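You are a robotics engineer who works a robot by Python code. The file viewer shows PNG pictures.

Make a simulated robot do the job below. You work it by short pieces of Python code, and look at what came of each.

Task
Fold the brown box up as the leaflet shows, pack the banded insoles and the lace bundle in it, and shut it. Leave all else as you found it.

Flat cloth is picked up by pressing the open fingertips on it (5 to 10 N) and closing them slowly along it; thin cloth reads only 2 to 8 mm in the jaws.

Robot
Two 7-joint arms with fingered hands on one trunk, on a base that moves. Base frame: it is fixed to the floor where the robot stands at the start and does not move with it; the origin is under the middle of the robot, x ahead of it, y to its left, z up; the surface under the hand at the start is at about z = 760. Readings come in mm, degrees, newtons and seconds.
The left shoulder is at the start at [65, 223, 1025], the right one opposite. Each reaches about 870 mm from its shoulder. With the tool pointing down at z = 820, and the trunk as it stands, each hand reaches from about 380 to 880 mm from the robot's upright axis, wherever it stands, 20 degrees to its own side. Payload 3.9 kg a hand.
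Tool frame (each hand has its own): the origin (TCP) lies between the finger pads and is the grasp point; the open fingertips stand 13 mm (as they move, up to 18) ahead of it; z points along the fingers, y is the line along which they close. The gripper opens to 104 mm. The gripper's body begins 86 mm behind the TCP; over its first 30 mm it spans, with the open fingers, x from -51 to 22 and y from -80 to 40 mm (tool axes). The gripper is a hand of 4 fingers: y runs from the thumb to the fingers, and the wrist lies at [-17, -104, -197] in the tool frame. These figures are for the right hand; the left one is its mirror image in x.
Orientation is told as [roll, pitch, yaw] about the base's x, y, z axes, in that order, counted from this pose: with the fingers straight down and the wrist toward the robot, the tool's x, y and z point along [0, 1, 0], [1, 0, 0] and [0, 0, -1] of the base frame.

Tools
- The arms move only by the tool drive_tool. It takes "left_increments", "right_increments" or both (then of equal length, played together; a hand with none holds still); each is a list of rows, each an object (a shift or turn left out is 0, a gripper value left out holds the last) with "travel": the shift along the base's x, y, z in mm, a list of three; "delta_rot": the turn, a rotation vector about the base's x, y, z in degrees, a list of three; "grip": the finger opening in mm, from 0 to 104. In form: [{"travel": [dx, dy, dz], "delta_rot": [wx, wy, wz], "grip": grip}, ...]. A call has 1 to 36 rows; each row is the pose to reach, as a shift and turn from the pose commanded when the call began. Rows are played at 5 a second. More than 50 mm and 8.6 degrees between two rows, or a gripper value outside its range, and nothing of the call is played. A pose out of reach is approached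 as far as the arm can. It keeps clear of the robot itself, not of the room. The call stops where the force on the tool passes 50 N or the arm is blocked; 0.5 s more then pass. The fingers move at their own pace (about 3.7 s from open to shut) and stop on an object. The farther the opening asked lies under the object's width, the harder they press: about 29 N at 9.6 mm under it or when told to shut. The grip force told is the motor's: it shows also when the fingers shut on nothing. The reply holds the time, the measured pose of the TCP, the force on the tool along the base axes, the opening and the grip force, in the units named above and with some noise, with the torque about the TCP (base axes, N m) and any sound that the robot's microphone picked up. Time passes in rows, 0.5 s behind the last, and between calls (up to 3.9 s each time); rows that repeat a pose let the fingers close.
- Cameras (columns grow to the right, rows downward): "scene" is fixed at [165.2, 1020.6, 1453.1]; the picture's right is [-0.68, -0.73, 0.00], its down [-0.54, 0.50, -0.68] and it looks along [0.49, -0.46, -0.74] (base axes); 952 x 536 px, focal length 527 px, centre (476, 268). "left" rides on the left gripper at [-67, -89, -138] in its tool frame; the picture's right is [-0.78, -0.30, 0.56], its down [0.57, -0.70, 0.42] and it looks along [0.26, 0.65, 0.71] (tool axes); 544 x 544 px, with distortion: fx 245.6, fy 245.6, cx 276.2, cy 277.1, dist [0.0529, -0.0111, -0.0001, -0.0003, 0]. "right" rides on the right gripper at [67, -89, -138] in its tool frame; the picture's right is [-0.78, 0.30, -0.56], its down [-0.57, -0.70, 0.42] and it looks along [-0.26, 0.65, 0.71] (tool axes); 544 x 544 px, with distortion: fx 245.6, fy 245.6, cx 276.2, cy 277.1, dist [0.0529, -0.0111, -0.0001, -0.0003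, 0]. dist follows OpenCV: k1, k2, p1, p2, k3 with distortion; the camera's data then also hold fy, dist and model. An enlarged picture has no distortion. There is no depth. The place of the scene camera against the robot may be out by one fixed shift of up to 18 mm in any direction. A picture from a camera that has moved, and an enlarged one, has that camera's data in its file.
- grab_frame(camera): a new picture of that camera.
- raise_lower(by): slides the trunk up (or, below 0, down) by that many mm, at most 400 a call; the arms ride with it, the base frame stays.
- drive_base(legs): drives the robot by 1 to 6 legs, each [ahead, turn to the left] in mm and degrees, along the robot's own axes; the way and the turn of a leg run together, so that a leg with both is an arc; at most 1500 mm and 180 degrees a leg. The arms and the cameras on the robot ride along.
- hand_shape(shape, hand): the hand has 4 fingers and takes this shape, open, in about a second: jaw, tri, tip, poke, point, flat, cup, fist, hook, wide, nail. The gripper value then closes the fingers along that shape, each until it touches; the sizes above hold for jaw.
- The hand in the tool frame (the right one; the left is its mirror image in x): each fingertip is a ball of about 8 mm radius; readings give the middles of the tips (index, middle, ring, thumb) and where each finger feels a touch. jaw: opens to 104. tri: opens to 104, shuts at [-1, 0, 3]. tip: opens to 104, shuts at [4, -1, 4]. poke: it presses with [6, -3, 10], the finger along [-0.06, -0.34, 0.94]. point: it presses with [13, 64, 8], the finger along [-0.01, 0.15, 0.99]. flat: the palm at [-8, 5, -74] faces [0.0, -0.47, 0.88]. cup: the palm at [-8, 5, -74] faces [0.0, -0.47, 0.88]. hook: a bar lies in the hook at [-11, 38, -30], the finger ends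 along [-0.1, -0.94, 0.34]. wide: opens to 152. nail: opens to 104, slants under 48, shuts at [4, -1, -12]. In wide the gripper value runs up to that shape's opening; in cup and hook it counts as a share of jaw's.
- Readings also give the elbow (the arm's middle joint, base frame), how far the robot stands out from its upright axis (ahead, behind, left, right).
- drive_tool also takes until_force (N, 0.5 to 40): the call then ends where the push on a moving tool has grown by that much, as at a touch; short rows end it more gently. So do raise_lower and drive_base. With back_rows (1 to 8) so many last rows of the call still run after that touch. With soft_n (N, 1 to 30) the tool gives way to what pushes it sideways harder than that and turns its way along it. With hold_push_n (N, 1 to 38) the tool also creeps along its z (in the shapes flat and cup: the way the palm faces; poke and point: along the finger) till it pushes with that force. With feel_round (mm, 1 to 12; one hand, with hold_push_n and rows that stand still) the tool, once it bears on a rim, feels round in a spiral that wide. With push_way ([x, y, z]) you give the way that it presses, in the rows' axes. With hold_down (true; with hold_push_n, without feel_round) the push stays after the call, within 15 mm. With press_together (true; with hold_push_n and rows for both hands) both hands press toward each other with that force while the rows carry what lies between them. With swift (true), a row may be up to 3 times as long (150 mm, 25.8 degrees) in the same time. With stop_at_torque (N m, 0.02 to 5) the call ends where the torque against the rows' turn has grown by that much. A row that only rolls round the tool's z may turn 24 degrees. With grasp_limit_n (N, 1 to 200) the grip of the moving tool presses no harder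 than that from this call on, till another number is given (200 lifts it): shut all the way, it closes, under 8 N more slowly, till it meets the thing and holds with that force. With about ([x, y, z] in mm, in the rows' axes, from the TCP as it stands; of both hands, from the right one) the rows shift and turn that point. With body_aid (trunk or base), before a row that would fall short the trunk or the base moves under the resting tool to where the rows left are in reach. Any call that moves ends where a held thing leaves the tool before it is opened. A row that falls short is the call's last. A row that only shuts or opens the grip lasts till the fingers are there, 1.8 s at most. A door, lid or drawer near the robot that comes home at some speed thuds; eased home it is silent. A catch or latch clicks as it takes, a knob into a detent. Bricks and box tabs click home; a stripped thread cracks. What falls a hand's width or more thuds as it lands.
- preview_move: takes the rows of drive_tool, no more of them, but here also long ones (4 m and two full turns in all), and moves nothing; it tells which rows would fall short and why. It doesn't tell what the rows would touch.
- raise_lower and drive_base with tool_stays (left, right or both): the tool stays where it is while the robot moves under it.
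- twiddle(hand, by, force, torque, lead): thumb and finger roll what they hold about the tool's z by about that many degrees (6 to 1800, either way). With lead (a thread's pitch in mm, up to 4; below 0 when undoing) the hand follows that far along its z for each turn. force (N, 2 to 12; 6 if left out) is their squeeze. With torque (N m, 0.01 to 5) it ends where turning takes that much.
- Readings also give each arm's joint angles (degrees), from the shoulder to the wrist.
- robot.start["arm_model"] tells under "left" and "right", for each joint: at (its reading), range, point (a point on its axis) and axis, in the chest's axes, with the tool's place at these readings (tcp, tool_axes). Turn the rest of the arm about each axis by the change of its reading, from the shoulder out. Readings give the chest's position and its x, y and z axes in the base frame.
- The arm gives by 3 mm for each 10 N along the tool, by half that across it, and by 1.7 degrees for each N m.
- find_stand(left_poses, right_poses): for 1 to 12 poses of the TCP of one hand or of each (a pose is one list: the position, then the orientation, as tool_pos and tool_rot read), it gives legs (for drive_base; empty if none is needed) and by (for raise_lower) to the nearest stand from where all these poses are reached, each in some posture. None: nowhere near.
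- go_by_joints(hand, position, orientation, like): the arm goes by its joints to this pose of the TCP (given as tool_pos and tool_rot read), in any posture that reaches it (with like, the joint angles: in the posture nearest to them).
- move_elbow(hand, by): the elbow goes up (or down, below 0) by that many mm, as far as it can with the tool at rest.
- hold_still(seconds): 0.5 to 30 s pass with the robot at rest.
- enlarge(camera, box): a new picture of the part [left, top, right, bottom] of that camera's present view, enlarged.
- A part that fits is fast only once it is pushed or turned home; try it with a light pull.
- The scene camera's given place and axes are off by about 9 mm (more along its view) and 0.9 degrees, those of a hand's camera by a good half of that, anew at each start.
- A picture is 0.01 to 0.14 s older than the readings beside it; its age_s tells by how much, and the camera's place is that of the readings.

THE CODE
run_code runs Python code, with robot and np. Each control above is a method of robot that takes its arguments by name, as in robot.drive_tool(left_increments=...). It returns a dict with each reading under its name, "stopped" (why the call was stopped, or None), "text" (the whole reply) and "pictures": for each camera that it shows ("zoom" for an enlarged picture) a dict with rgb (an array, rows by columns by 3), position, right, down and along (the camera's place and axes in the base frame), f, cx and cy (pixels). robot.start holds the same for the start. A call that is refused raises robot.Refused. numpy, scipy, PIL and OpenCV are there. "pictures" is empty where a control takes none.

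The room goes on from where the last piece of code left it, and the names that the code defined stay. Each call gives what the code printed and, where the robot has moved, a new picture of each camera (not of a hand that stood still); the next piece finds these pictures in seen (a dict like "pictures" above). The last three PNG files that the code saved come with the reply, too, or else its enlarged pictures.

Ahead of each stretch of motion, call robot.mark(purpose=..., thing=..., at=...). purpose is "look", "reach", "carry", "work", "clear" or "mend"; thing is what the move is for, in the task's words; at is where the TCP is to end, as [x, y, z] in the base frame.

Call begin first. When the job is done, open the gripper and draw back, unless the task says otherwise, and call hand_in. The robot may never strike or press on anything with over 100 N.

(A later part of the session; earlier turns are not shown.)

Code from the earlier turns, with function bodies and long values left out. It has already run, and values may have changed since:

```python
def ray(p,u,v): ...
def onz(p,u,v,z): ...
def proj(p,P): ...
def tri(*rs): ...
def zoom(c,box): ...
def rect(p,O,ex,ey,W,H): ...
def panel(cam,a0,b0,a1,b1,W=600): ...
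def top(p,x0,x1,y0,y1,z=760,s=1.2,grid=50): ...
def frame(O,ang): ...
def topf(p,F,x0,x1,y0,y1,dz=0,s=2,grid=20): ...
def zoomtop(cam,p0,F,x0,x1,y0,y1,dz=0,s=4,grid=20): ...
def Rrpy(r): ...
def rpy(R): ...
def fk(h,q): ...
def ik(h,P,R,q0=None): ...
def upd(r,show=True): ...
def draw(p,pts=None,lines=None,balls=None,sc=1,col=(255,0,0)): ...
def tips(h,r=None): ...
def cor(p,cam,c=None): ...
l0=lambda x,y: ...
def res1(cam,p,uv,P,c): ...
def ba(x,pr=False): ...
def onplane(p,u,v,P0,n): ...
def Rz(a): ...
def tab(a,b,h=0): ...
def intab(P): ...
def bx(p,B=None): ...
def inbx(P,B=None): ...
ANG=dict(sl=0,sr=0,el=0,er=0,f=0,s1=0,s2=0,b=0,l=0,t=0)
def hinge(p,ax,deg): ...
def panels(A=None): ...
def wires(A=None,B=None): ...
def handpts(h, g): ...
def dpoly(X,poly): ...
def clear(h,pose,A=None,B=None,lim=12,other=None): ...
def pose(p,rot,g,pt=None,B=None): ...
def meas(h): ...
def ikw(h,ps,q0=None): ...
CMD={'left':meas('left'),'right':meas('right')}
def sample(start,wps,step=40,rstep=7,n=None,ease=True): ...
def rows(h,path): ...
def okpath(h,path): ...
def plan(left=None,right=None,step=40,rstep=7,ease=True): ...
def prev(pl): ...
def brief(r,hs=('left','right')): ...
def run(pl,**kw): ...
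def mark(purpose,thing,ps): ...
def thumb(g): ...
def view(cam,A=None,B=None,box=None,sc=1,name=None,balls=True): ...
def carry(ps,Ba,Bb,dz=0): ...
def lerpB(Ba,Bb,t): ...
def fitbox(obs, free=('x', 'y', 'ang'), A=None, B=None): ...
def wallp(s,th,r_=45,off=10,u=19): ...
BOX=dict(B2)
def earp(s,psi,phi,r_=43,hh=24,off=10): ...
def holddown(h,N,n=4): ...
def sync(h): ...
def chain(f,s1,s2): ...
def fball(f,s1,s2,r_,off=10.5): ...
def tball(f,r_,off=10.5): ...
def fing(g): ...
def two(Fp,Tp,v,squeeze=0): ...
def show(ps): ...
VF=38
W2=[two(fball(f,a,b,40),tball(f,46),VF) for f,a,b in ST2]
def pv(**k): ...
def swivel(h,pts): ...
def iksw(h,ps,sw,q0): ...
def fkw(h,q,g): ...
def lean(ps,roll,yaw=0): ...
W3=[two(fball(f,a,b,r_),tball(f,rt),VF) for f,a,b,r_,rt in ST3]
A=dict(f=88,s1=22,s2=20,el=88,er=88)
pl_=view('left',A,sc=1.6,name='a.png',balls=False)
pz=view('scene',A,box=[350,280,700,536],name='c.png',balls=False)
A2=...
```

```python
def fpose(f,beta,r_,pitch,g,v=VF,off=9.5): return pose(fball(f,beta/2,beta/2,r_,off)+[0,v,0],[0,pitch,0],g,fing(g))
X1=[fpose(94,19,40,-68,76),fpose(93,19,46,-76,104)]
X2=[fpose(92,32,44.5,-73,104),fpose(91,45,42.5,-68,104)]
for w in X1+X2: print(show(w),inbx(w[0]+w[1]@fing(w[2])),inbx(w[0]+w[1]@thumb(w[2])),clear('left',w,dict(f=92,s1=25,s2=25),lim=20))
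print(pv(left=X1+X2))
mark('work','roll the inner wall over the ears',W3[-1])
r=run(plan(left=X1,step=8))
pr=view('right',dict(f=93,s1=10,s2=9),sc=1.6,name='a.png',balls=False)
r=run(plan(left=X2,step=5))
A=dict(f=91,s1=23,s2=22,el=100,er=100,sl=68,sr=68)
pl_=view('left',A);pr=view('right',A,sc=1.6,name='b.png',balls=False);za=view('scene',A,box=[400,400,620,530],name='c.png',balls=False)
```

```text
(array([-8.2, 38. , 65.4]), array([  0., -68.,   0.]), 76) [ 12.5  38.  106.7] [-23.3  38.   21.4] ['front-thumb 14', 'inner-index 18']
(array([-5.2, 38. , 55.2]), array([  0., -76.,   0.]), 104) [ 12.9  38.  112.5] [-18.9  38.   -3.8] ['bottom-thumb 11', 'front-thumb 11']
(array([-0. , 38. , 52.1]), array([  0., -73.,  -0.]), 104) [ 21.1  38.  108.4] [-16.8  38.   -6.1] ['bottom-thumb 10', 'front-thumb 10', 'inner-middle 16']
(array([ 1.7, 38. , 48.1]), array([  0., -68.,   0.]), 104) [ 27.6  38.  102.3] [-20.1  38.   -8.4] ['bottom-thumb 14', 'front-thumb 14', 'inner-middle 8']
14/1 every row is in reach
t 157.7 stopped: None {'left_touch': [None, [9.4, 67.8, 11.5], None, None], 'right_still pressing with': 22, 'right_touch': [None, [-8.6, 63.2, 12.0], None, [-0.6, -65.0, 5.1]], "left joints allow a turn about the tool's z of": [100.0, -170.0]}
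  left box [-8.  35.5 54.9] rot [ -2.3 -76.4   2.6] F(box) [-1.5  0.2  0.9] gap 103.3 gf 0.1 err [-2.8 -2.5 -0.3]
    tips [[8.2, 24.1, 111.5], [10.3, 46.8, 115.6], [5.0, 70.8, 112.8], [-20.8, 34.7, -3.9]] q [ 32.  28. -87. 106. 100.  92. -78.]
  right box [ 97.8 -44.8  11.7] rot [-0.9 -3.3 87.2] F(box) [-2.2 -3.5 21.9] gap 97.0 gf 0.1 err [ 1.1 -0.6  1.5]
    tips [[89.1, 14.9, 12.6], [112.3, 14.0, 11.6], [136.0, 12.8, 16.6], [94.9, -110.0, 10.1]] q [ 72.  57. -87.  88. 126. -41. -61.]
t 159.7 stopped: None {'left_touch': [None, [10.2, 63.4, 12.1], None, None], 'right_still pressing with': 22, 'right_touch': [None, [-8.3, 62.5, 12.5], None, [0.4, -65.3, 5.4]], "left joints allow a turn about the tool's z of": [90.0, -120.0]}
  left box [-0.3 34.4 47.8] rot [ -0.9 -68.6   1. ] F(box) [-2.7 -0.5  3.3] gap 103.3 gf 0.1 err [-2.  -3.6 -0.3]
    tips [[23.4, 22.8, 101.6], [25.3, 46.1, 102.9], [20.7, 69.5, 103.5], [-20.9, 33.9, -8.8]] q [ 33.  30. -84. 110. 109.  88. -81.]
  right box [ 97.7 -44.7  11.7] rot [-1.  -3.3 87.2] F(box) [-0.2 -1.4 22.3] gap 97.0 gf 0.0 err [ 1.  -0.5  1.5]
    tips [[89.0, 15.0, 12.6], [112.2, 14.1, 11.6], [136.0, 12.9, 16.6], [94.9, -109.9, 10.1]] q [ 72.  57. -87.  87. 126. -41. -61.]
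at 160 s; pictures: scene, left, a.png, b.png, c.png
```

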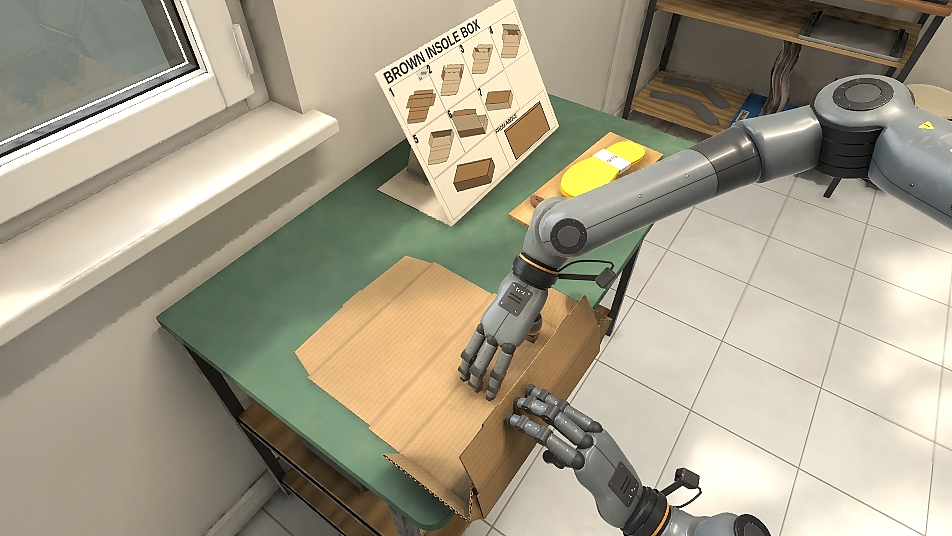

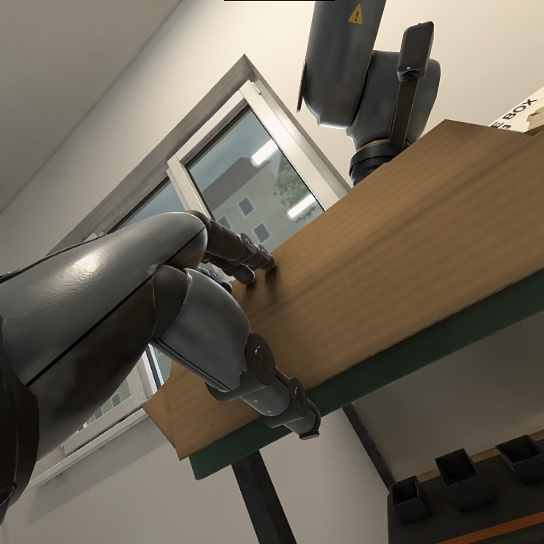

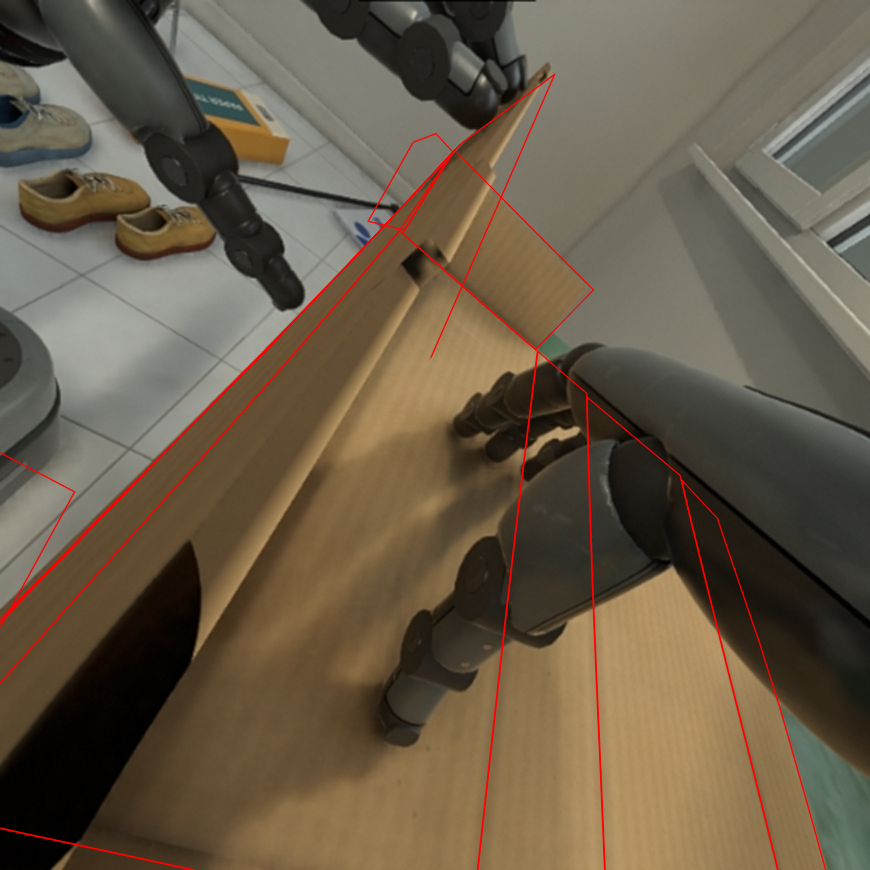

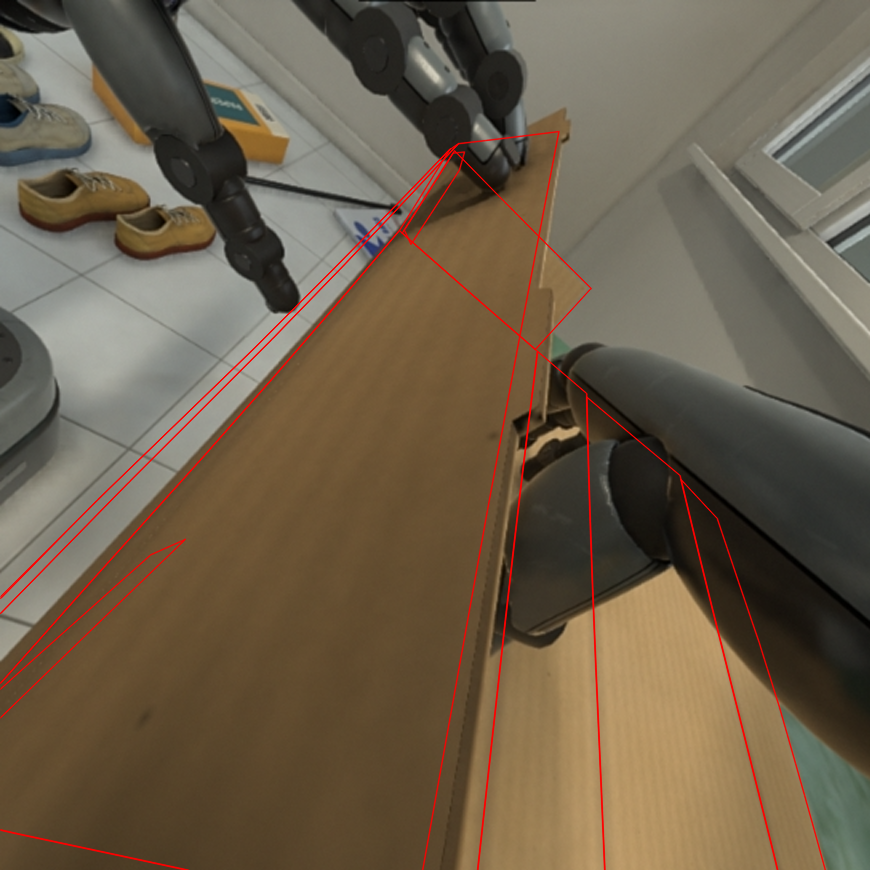

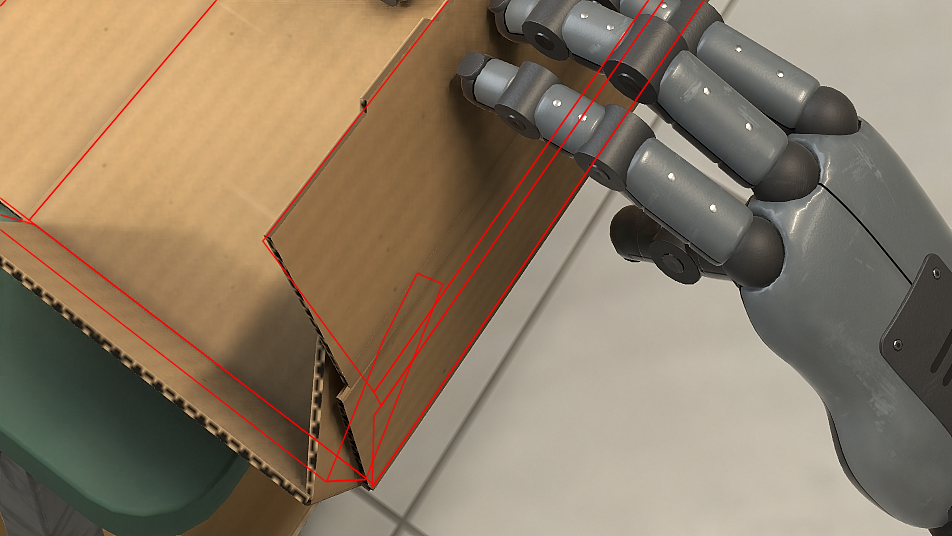

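```python
c=CMD['left'];CMD['left']=(c[0]+Rz(BOX['ang'])@[-1,-3,0],c[1],c[2])
Y=[fpose(90,10,34,-74,104,v=34),fpose(82,3,14,-78,104,v=30)]
print(pv(left=Y))
mark('mend','front wall of the brown box',Y[-1])
r=run(plan(left=Y,step=9))
r=upd(robot.hand_shape(shape='wide',hand='left'),False);brief(r,['left']);print(r['left_fingertips'])
GMAX=152;CMD['left']=(CMD['left'][0],CMD['left'][1],152)
A=dict(f=78,s1=3,s2=3,el=80,er=80,sl=68,sr=68)
pl_=view('left',A,sc=1.6,name='a.png');pr=view('right',A,sc=1.6,name='b.png',balls=False);pz=view('scene',A,box=[350,280,700,536],name='c.png',balls=False)
```

```text
2/1 every row is in reach
t 164.9 stopped: None {'left_touch': [None, [8.4, 64.1, 11.4], None, None], 'right_still pressing with': 22, 'right_touch': [None, [-8.4, 63.1, 12.7], None, [-0.6, -64.8, 5.1]], "left joints allow a turn about the tool's z of": [110.0, -190.0]}
  left box [-36.7  31.4  21. ] rot [ -2.2 -78.1   2.2] F(box) [-1.4 -0.5 -0.1] gap 103.3 gf 0.0 err [-1.   1.4 -0.1]
    tips [[-22.2, 19.8, 78.0], [-20.0, 43.1, 79.3], [-25.2, 66.5, 79.3], [-47.7, 30.8, -38.2]] q [ 30.  24. -92. 100.  94.  96. -75.]
  right box [ 97.8 -44.6  11.7] rot [-0.9 -3.3 87.2] F(box) [-2.4 -1.7 23.4] gap 97.0 gf 0.0 err [ 1.1 -0.4  1.5]
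    tips [[89.1, 15.1, 12.6], [112.3, 14.2, 11.6], [136.1, 13.0, 16.6], [95.0, -109.8, 10.1]] q [ 72.  57. -87.  88. 126. -41. -61.]
t 165.9 stopped: None {'left_touch': [None, [6.6, 86.1, -3.3], None, None], 'right_still pressing with': 22, 'right_touch': [None, [-8.2, 63.2, 11.5], None, [0.1, -65.4, 4.7]]}
  left box [-36.4  31.3  20.8] rot [ -1.9 -78.1   2.2] F(box) [-1.1  0.   0.3] gap 143.0 gf 0.0 err [-0.7  1.3 -0.3]
    tips [[-31.5, 16.9, 101.9], [-30.6, 42.3, 103.1], [-34.5, 69.3, 103.2], [-65.5, 30.4, -57.7]] q [ 30.  24. -92. 100.  94.  96. -75.]
[[-15.0, 80.2, -12.0], [10.4, 81.8, -11.2], [37.4, 81.3, -15.0], [-0.2, -82.8, -12.3]]
at 167 s; pictures: scene, left, a.png, b.png, c.png
```

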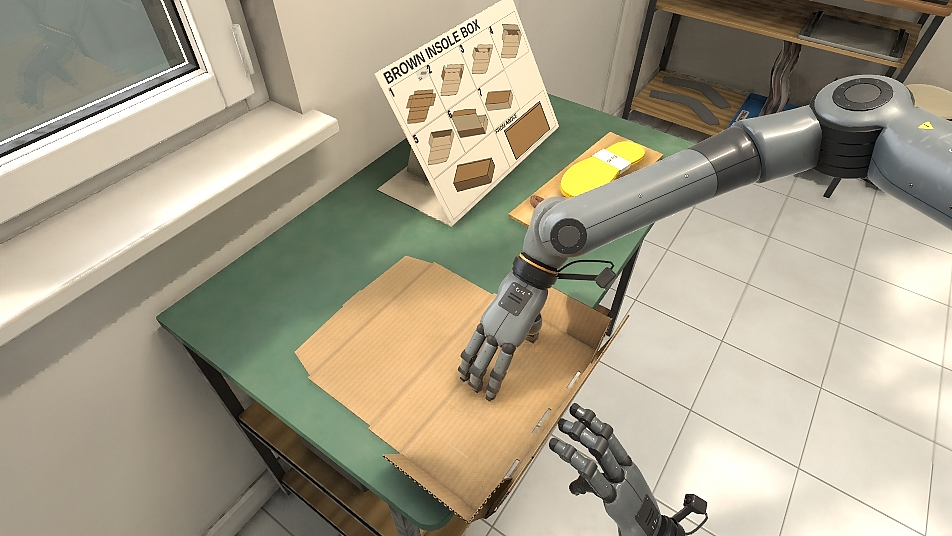

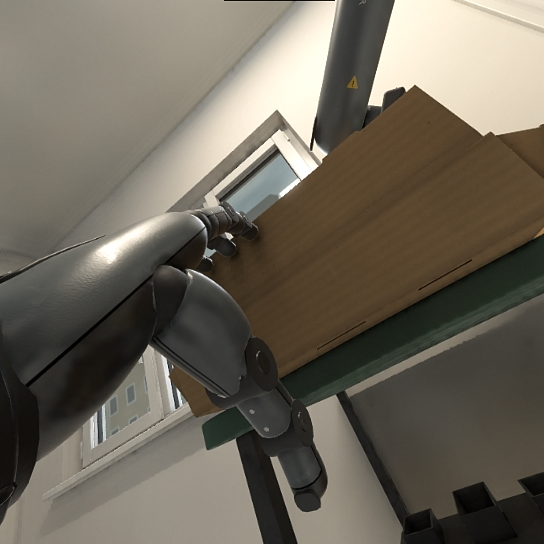

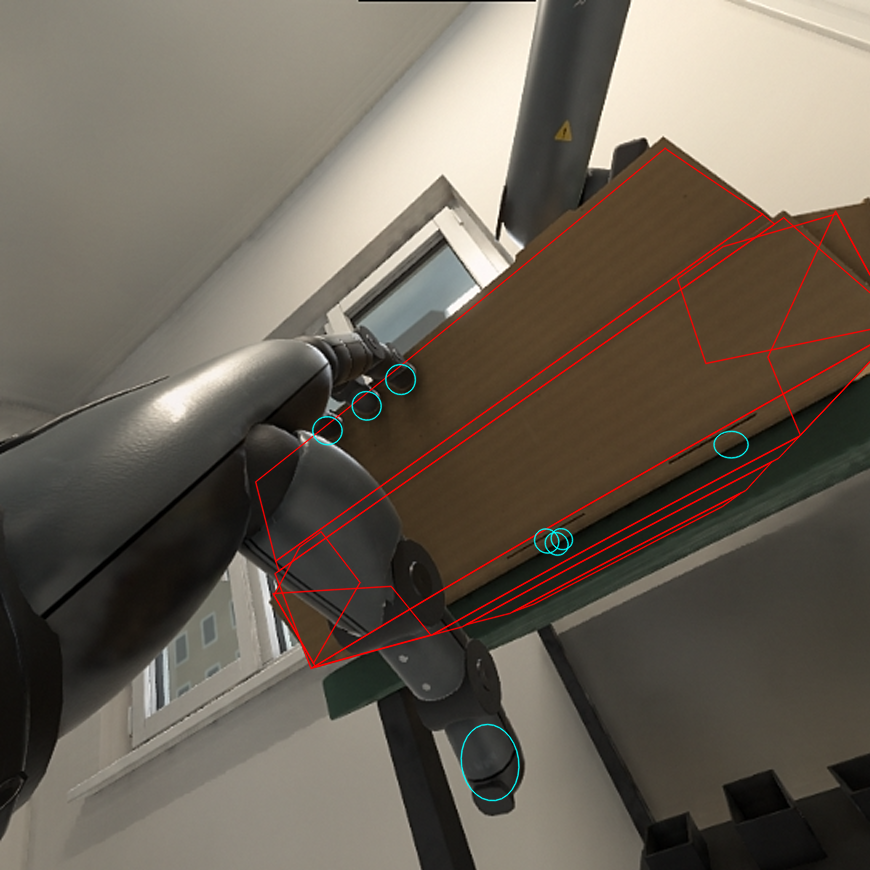

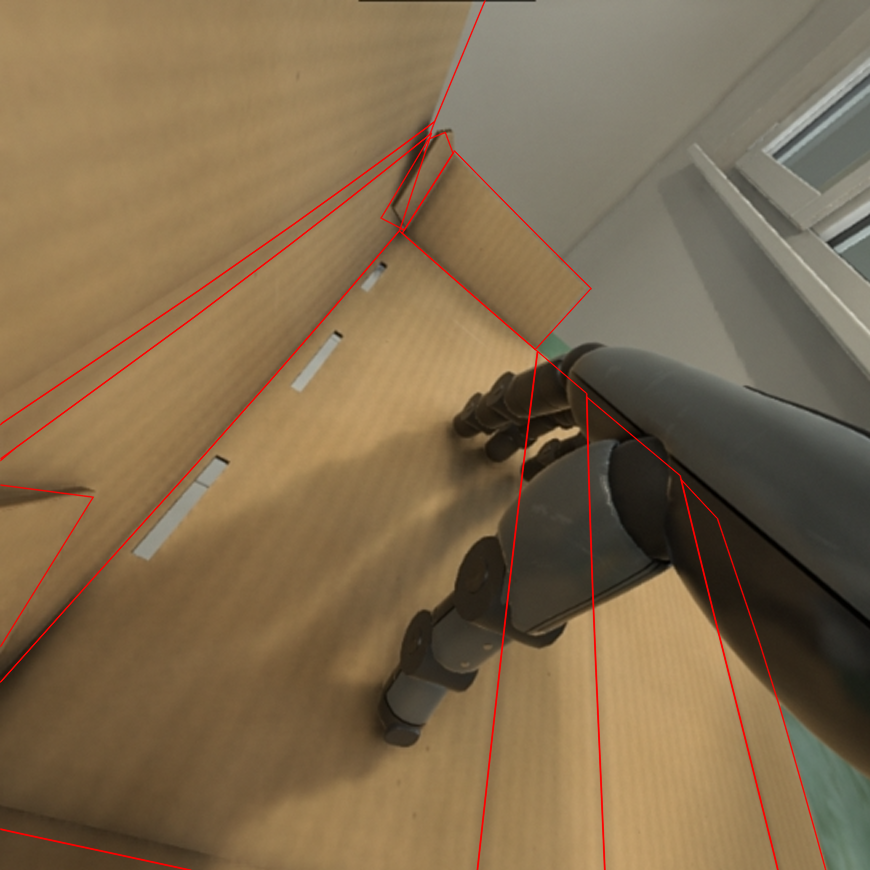

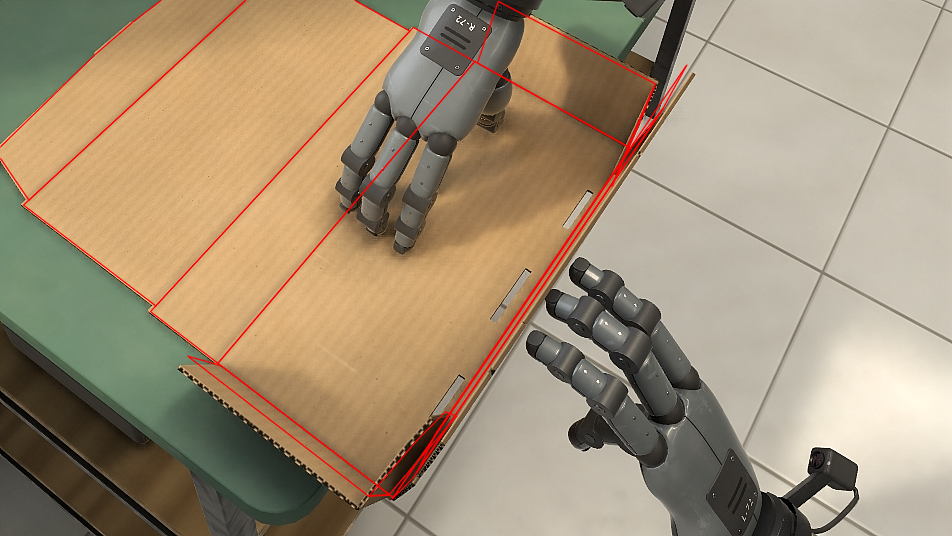

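```python
FW=np.array([0,81.5,-11.3])
def wpose(u,h,pitch,v=18): return pose([u,v,h],[0,pitch,0],152,FW)
sync('left')
Y=[wpose(-16,116,-81,22),wpose(-8,129,-84),wpose(2,131,-84)]
print(pv(left=Y+[wpose(25,95,-70)]))
mark('work','break the double crease of the front wall',Y[-1])
r=run(plan(left=Y,step=7))
ANG.update(sl=60,sr=62)
A=dict(f=84,s1=4,s2=4,el=88,er=88)
pl_=view('left',A,sc=1.6,name='a.png');pr=view('right',A,box=[150,0,400,250],name='b.png');pz=view('scene',A,box=[350,280,700,536],name='c.png',balls=False)
```

```text
6/1 every row is in reach
t 170.5 stopped: None {'left_touch': [[-14.4, 69.2, -30.7], None, None, None], 'right_still pressing with': 22, 'right_touch': [None, [-7.9, 63.4, 11.8], None, [-0.3, -66.5, 5.4]], "left joints allow a turn about the tool's z of": [110.0, -190.0]}
  left box [ 4.  17.  48.8] rot [ -4.  -84.    3.9] F(box) [-1.1  0.2  0.9] gap 151.7 gf 0.1 err [-0.7 -1.   0. ]
    tips [[-2.3, 2.7, 133.0], [-0.6, 28.2, 132.9], [-4.6, 54.6, 133.1], [-18.8, 16.3, -33.2]] q [ 34.  21. -89.  94.  93.  95. -73.]
  right box [ 97.8 -44.7  11.8] rot [-0.9 -3.3 87.2] F(box) [-0.8 -1.4 21.7] gap 96.9 gf 0.0 err [ 1.1 -0.5  1.6]
    tips [[89.1, 15.0, 12.7], [112.3, 14.1, 11.7], [136.1, 12.9, 16.7], [94.6, -109.9, 10.6]] q [ 72.  57. -87.  87. 126. -41. -61.]
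at 171 s; pictures: scene, left, a.png, b.png, c.png
```

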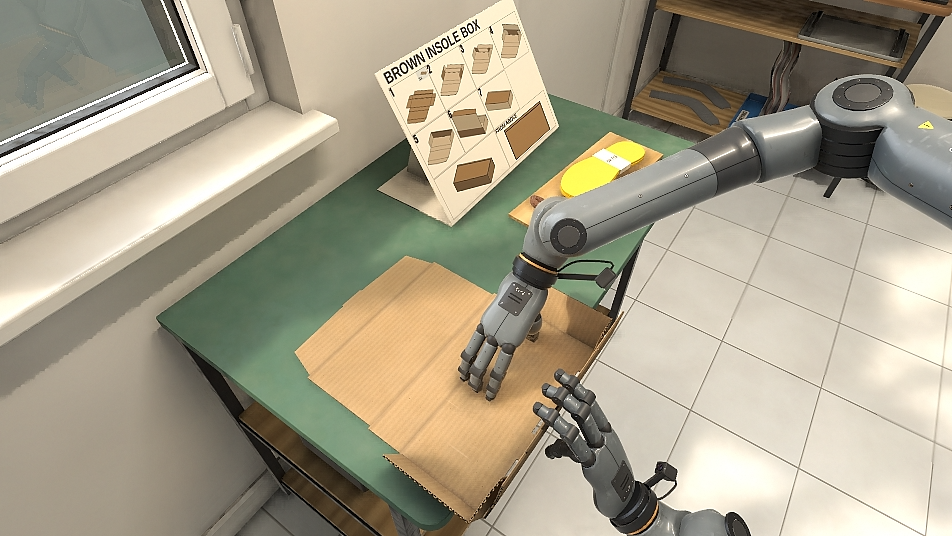

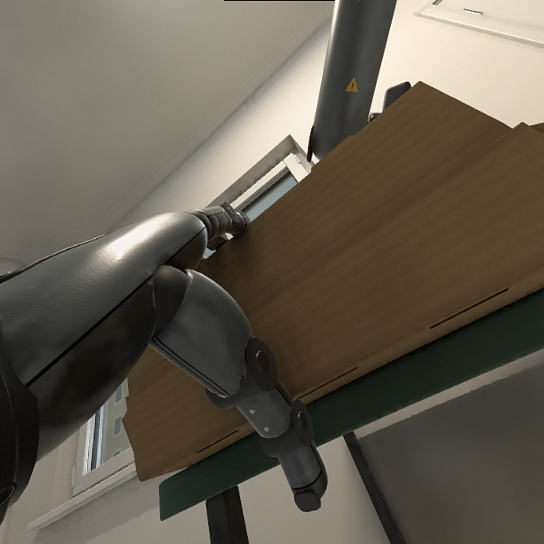

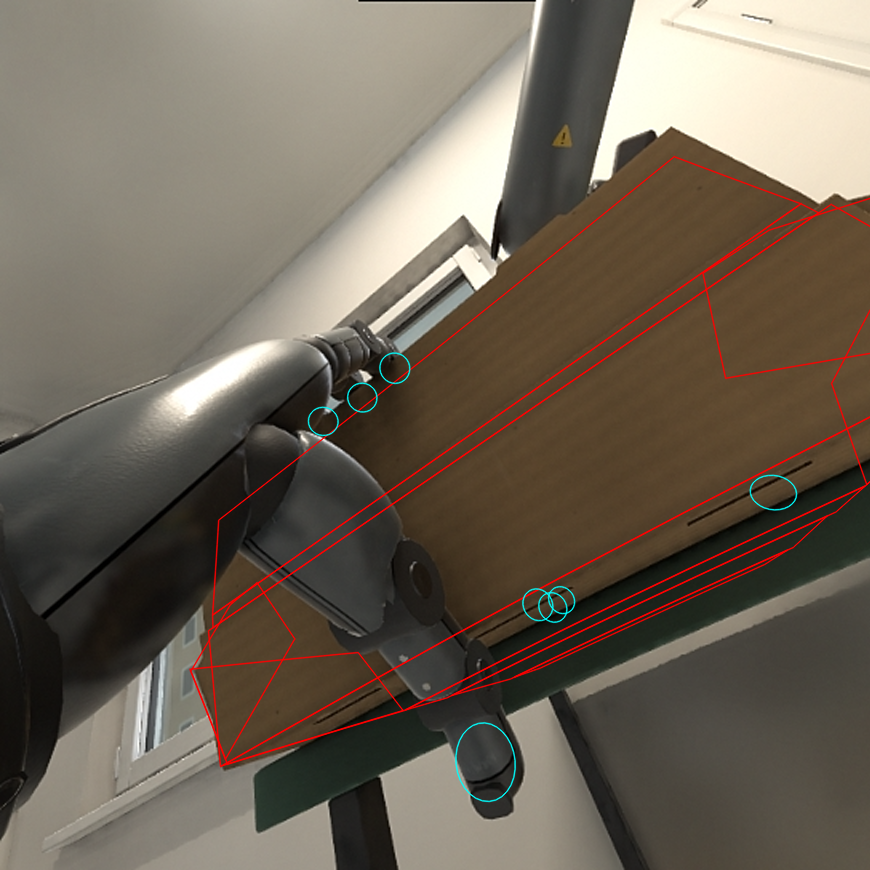

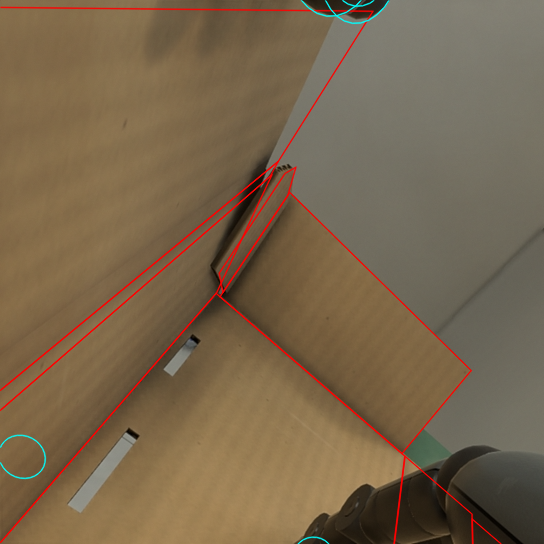

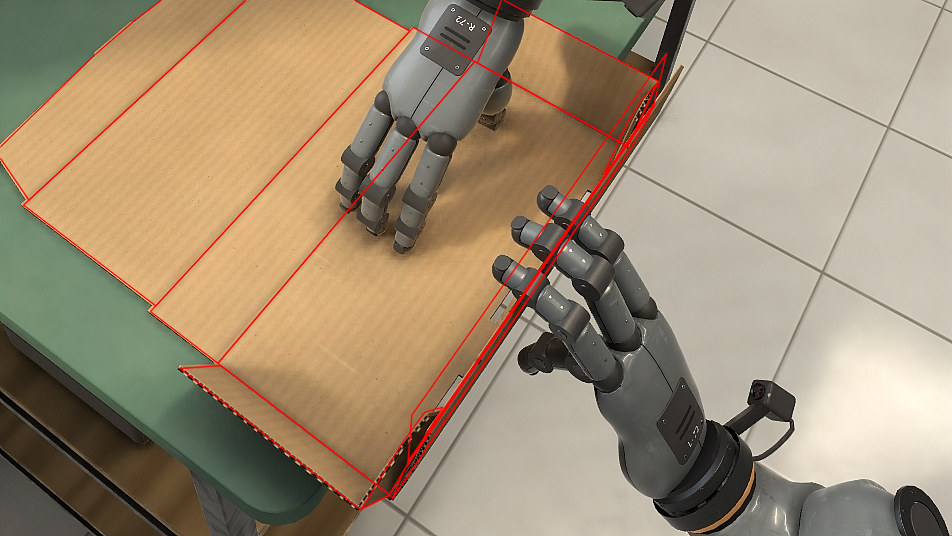

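```python
EC=np.array([0,69.2,-30.7])
def epose(f,beta,pitch,v=18): return pose(fball(f,beta/2,beta/2,56.3,0)+[0,v,0],[0,pitch,0],152,EC)
Y=[epose(80,20,-82),epose(76,36,-78),epose(68,56,-74)]
Y2=[epose(58,80,-70),epose(47,104,-68)]
print(pv(left=Y+Y2))
r=run(plan(left=Y,step=4.5),until_force=18)
A=dict(f=68,s1=28,s2=28,el=80,er=80)
pl_=view('left',A,sc=1.6,name='a.png');pr=view('right',A,sc=1.6,name='b.png');pz=view('scene',A,box=[350,280,700,536],name='c.png',balls=False)
```

```text
5/1 every row is in reach
t 176.1 stopped: None {'left_touch': [[-15.5, 75.8, -27.9], None, [38.2, 77.5, -27.2], None], 'right_still pressing with': 22, 'right_touch': [None, [-8.3, 62.4, 13.0], None, [0.2, -64.5, 3.7]], "left joints allow a turn about the tool's z of": [100.0, -100.0]}
  left box [21.8 16.6 39.4] rot [ -3.4 -74.8   3.2] F(box) [ 1.1  0.4 13.5] gap 151.7 gf 0.0 err [ 1.1 -1.4  5.5]
    tips [[27.5, 3.1, 126.2], [30.6, 28.5, 123.0], [26.5, 53.9, 124.2], [-13.9, 15.4, -37.8]] q [ 33.  23. -84.  98. 102.  88. -76.]
  right box [ 97.7 -44.8  11.6] rot [-1.  -3.4 87.2] F(box) [ 1.4 -2.2 20.3] gap 96.9 gf 0.0 err [ 1.  -0.6  1.4]
    tips [[89.0, 14.9, 12.6], [112.2, 14.0, 11.6], [135.9, 12.8, 16.6], [95.1, -110.1, 11.1]] q [ 72.  57. -87.  87. 126. -41. -61.]
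at 177 s; pictures: scene, left, a.png, b.png, c.png
```

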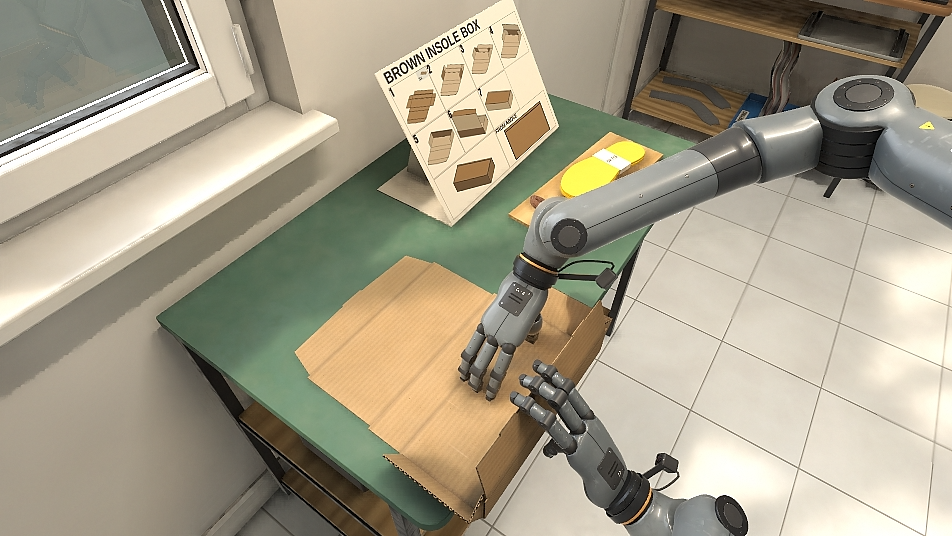

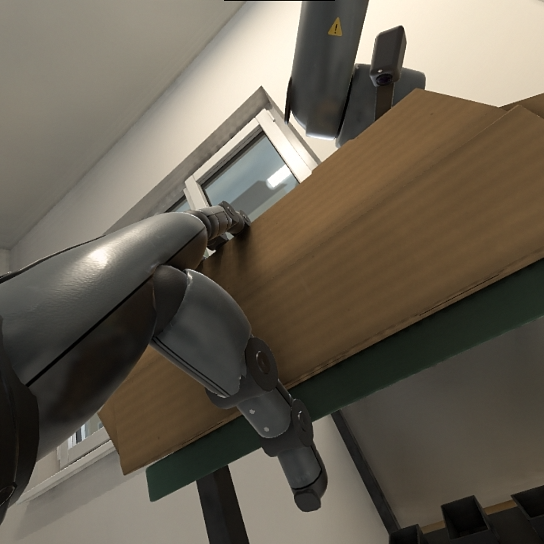

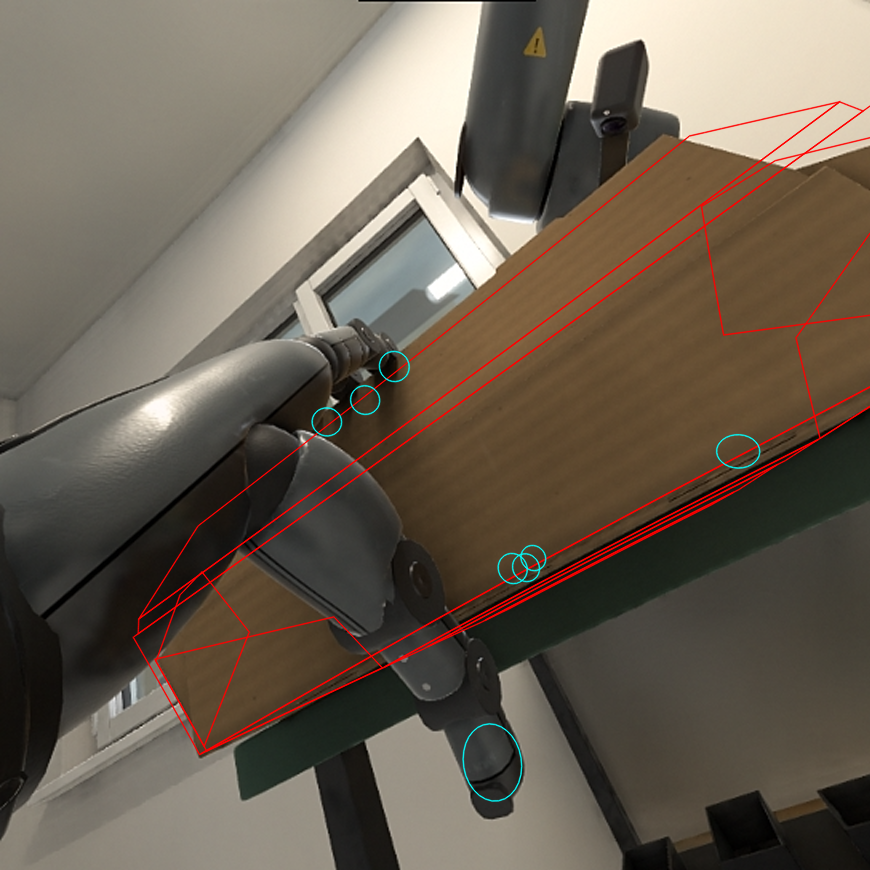

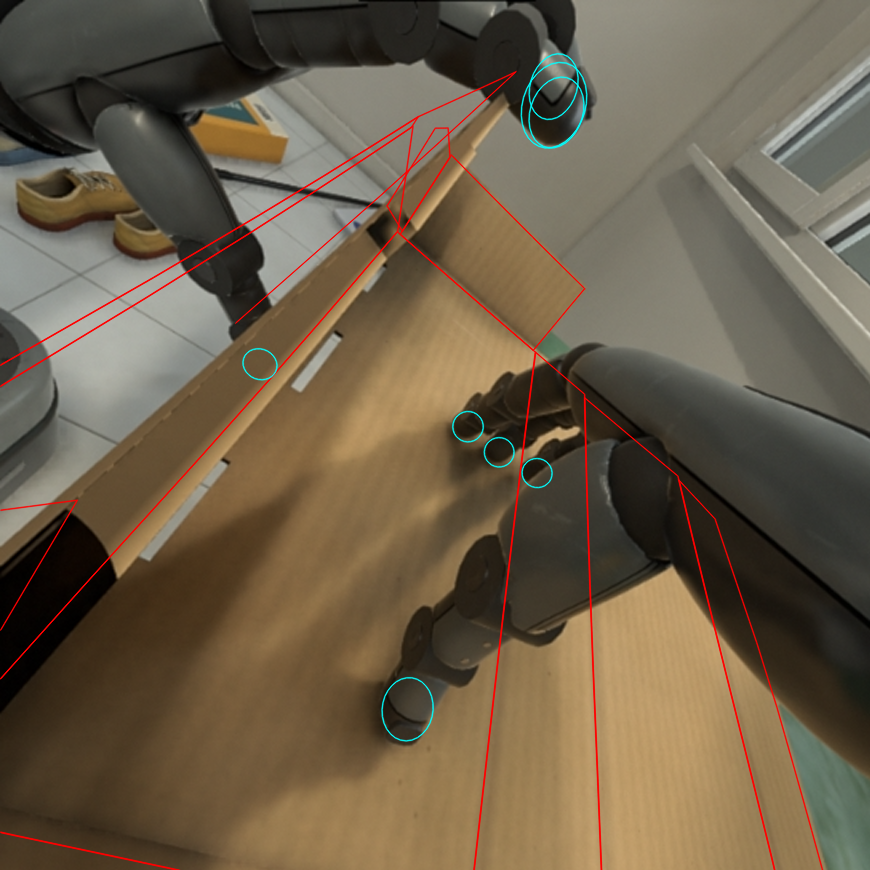

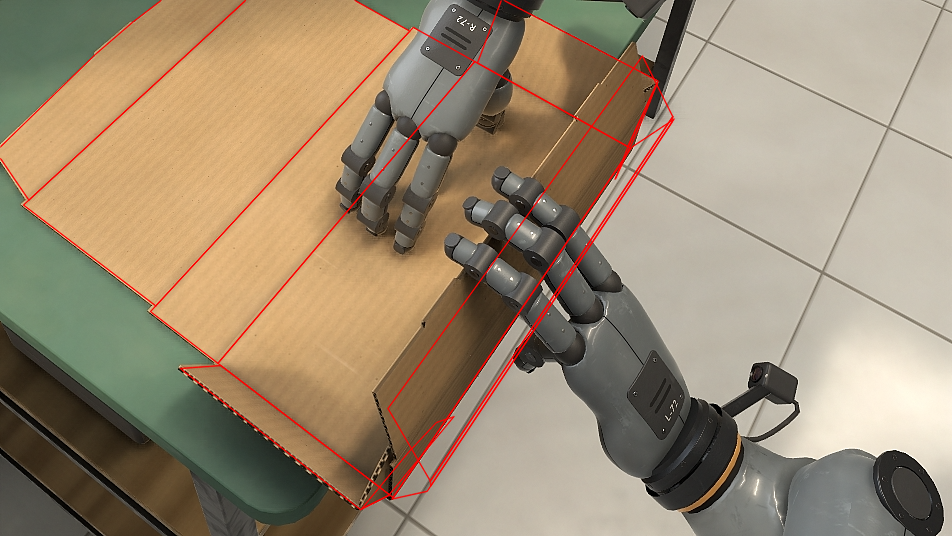

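```python
EC=np.array([0,74,-28])
def ep(u,h,pitch,v=18): return pose([u,v,h],[0,pitch,0],152,EC)
Y=[ep(19,107,-73),ep(20,96,-71)]
r=run(plan(left=Y,step=3.5,ease=False),until_force=14)
A=dict(f=66,s1=35,s2=35,el=80,er=80)
pr=view('right',A,sc=1.6,name='b.png');pz=view('scene',A,box=[350,280,700,536],name='c.png',balls=False)
```

```text
t 178.9 stopped: None {'left_touch': [[-16.0, 71.7, -23.6], None, None, None], 'right_still pressing with': 22, 'right_touch': [None, [-8.3, 63.5, 11.8], None, [-0.9, -64.8, 4.7]], "left joints allow a turn about the tool's z of": [100.0, -90.0]}
  left box [24.2 16.5 18.9] rot [ -1.5 -71.3   1.4] F(box) [ 1.1 -0.6  5.4] gap 152.2 gf 0.1 err [ 1.8 -1.5  2. ]
    tips [[36.9, 2.7, 99.4], [38.2, 27.8, 101.9], [35.0, 53.9, 102.8], [-16.2, 15.8, -56.0]] q [ 33.  22. -85.  97. 106.  87. -75.]
  right box [ 97.8 -44.7  11.7] rot [-0.8 -3.3 87.3] F(box) [-1.5 -1.9 22.5] gap 97.3 gf 0.1 err [ 1.1 -0.5  1.5]
    tips [[89.0, 15.0, 12.6], [112.2, 14.2, 11.6], [136.0, 12.9, 16.5], [94.5, -109.5, 10.0]] q [ 72.  57. -87.  87. 126. -41. -61.]
at 180 s; pictures: scene, left, b.png, c.png
```

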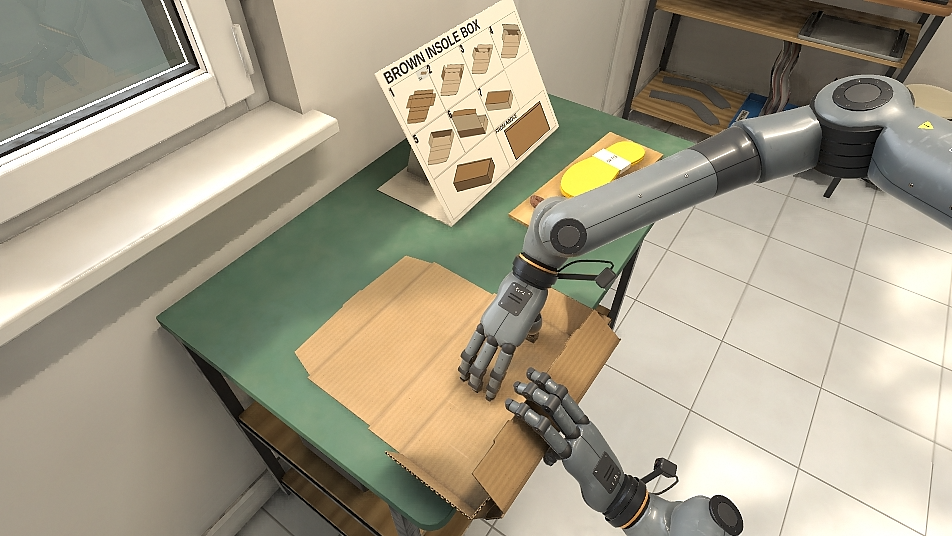

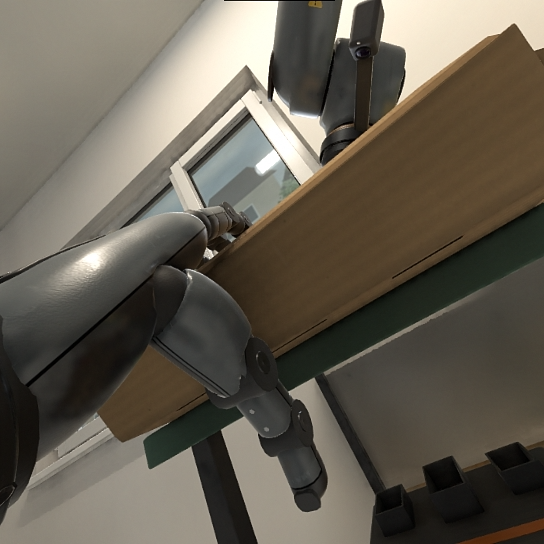

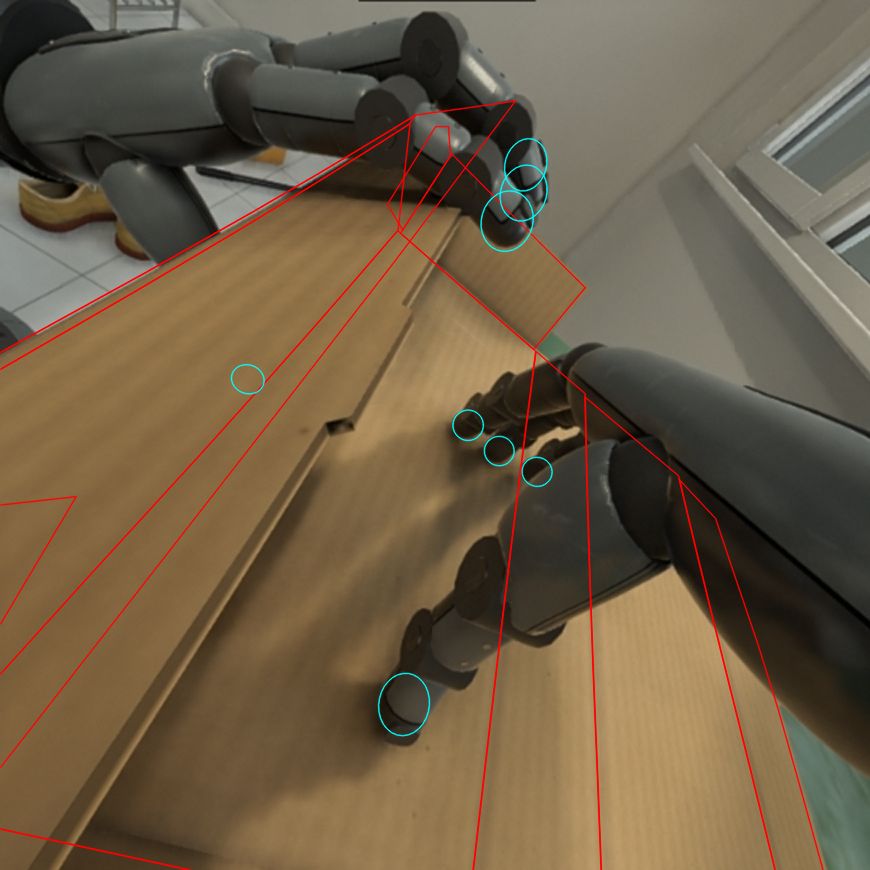

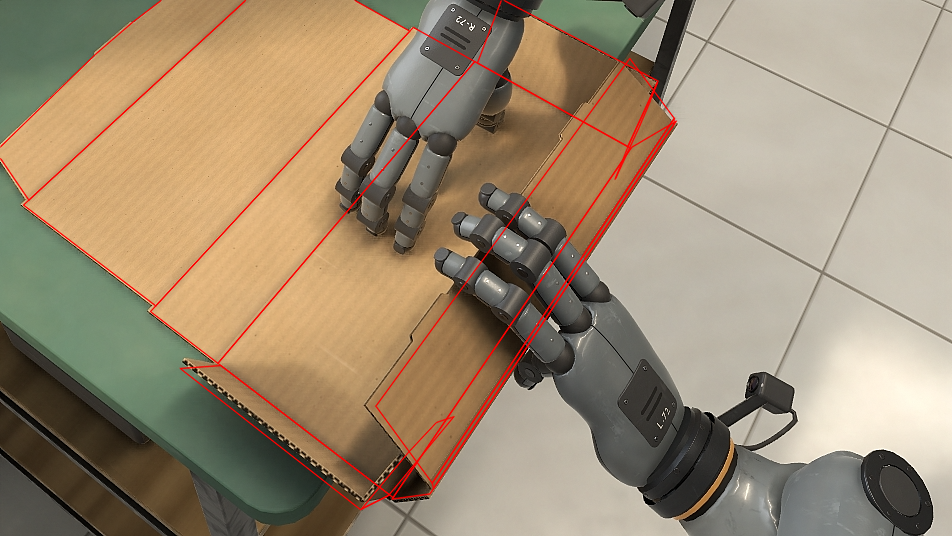

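```python
A2,_=fitbox([(pz,(365,404),'inner',1),(pz,(617,61),'inner',2),(pz,(184,360),'sidel',2),(pz,(428,498),'front',1)],free=('f','s1','sl'),A=dict(f=65,s1=42,s2=42));print(A2)
EC=np.array([0,72,-24])
Y=[ep(33,84,-66),ep(40,73,-60)]
mark('work','roll the inner wall over the ears',W3[-1])
r=run(plan(left=Y,step=3.5,ease=False),until_force=7)
A=dict(f=72,s1=48,s2=48,el=85,er=85,sl=74,sr=74)
pl_=view('left',A,sc=1.6,name='a.png');pr=view('right',A,sc=1.6,name='b.png');pz=view('scene',A,box=[350,280,700,536],name='c.png',balls=False)
```

```text
fit {'f': np.float64(0.5), 's1': np.float64(-1.7), 'sl': np.float64(5.0)} res [-0.3  0.4  0.3  0.4  0.3  0.2  1.2 -2.1]
{'sl': np.float64(65.01744075957977), 'sr': 62, 'el': 75, 'er': 75, 'f': np.float64(65.4825375971618), 's1': np.float64(40.309745674505244), 's2': 42, 'b': 0, 'l': 0, 't': 0}
t 181.5 stopped: stopped in row 6 (left hand): the force on the tool changed by as much as was asked; the commanded pose now lies on the row's line, as far along as the tool got {'left_touch': [[-14.1, 72.6, -23.8], None, None, None], 'right_still pressing with': 22, 'right_touch': [None, [-7.7, 62.9, 12.1], None, [-0.1, -65.7, 5.1]], "left joints allow a turn about the tool's z of": [90.0, -80.0], 'stopped in row 6 (left hand)': "the force on the tool changed by as much as was asked; the commanded pose now lies on the row's line, as far along as the tool got"}
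  left box [29.9 16.8  9.6] rot [ -1.4 -62.8   1.3] F(box) [3.1 0.  6.2] gap 151.4 gf 0.1 err [0. 0. 0.]
    tips [[55.5, 2.9, 88.2], [56.0, 28.3, 89.6], [52.6, 54.8, 89.1], [-21.1, 15.9, -58.5]] q [ 33.  24. -80. 101. 114.  83. -79.]
  right box [ 97.8 -44.6  11.8] rot [-0.8 -3.3 87.2] F(box) [-1.2 -1.3 21.8] gap 97.1 gf 0.2 err [ 1.1 -0.4  1.6]
    tips [[89.1, 15.1, 12.7], [112.3, 14.2, 11.7], [136.1, 13.0, 16.6], [94.4, -109.4, 10.1]] q [ 72.  57. -87.  87. 126. -41. -61.]
at 183 s; pictures: scene, left, a.png, b.png, c.png
```

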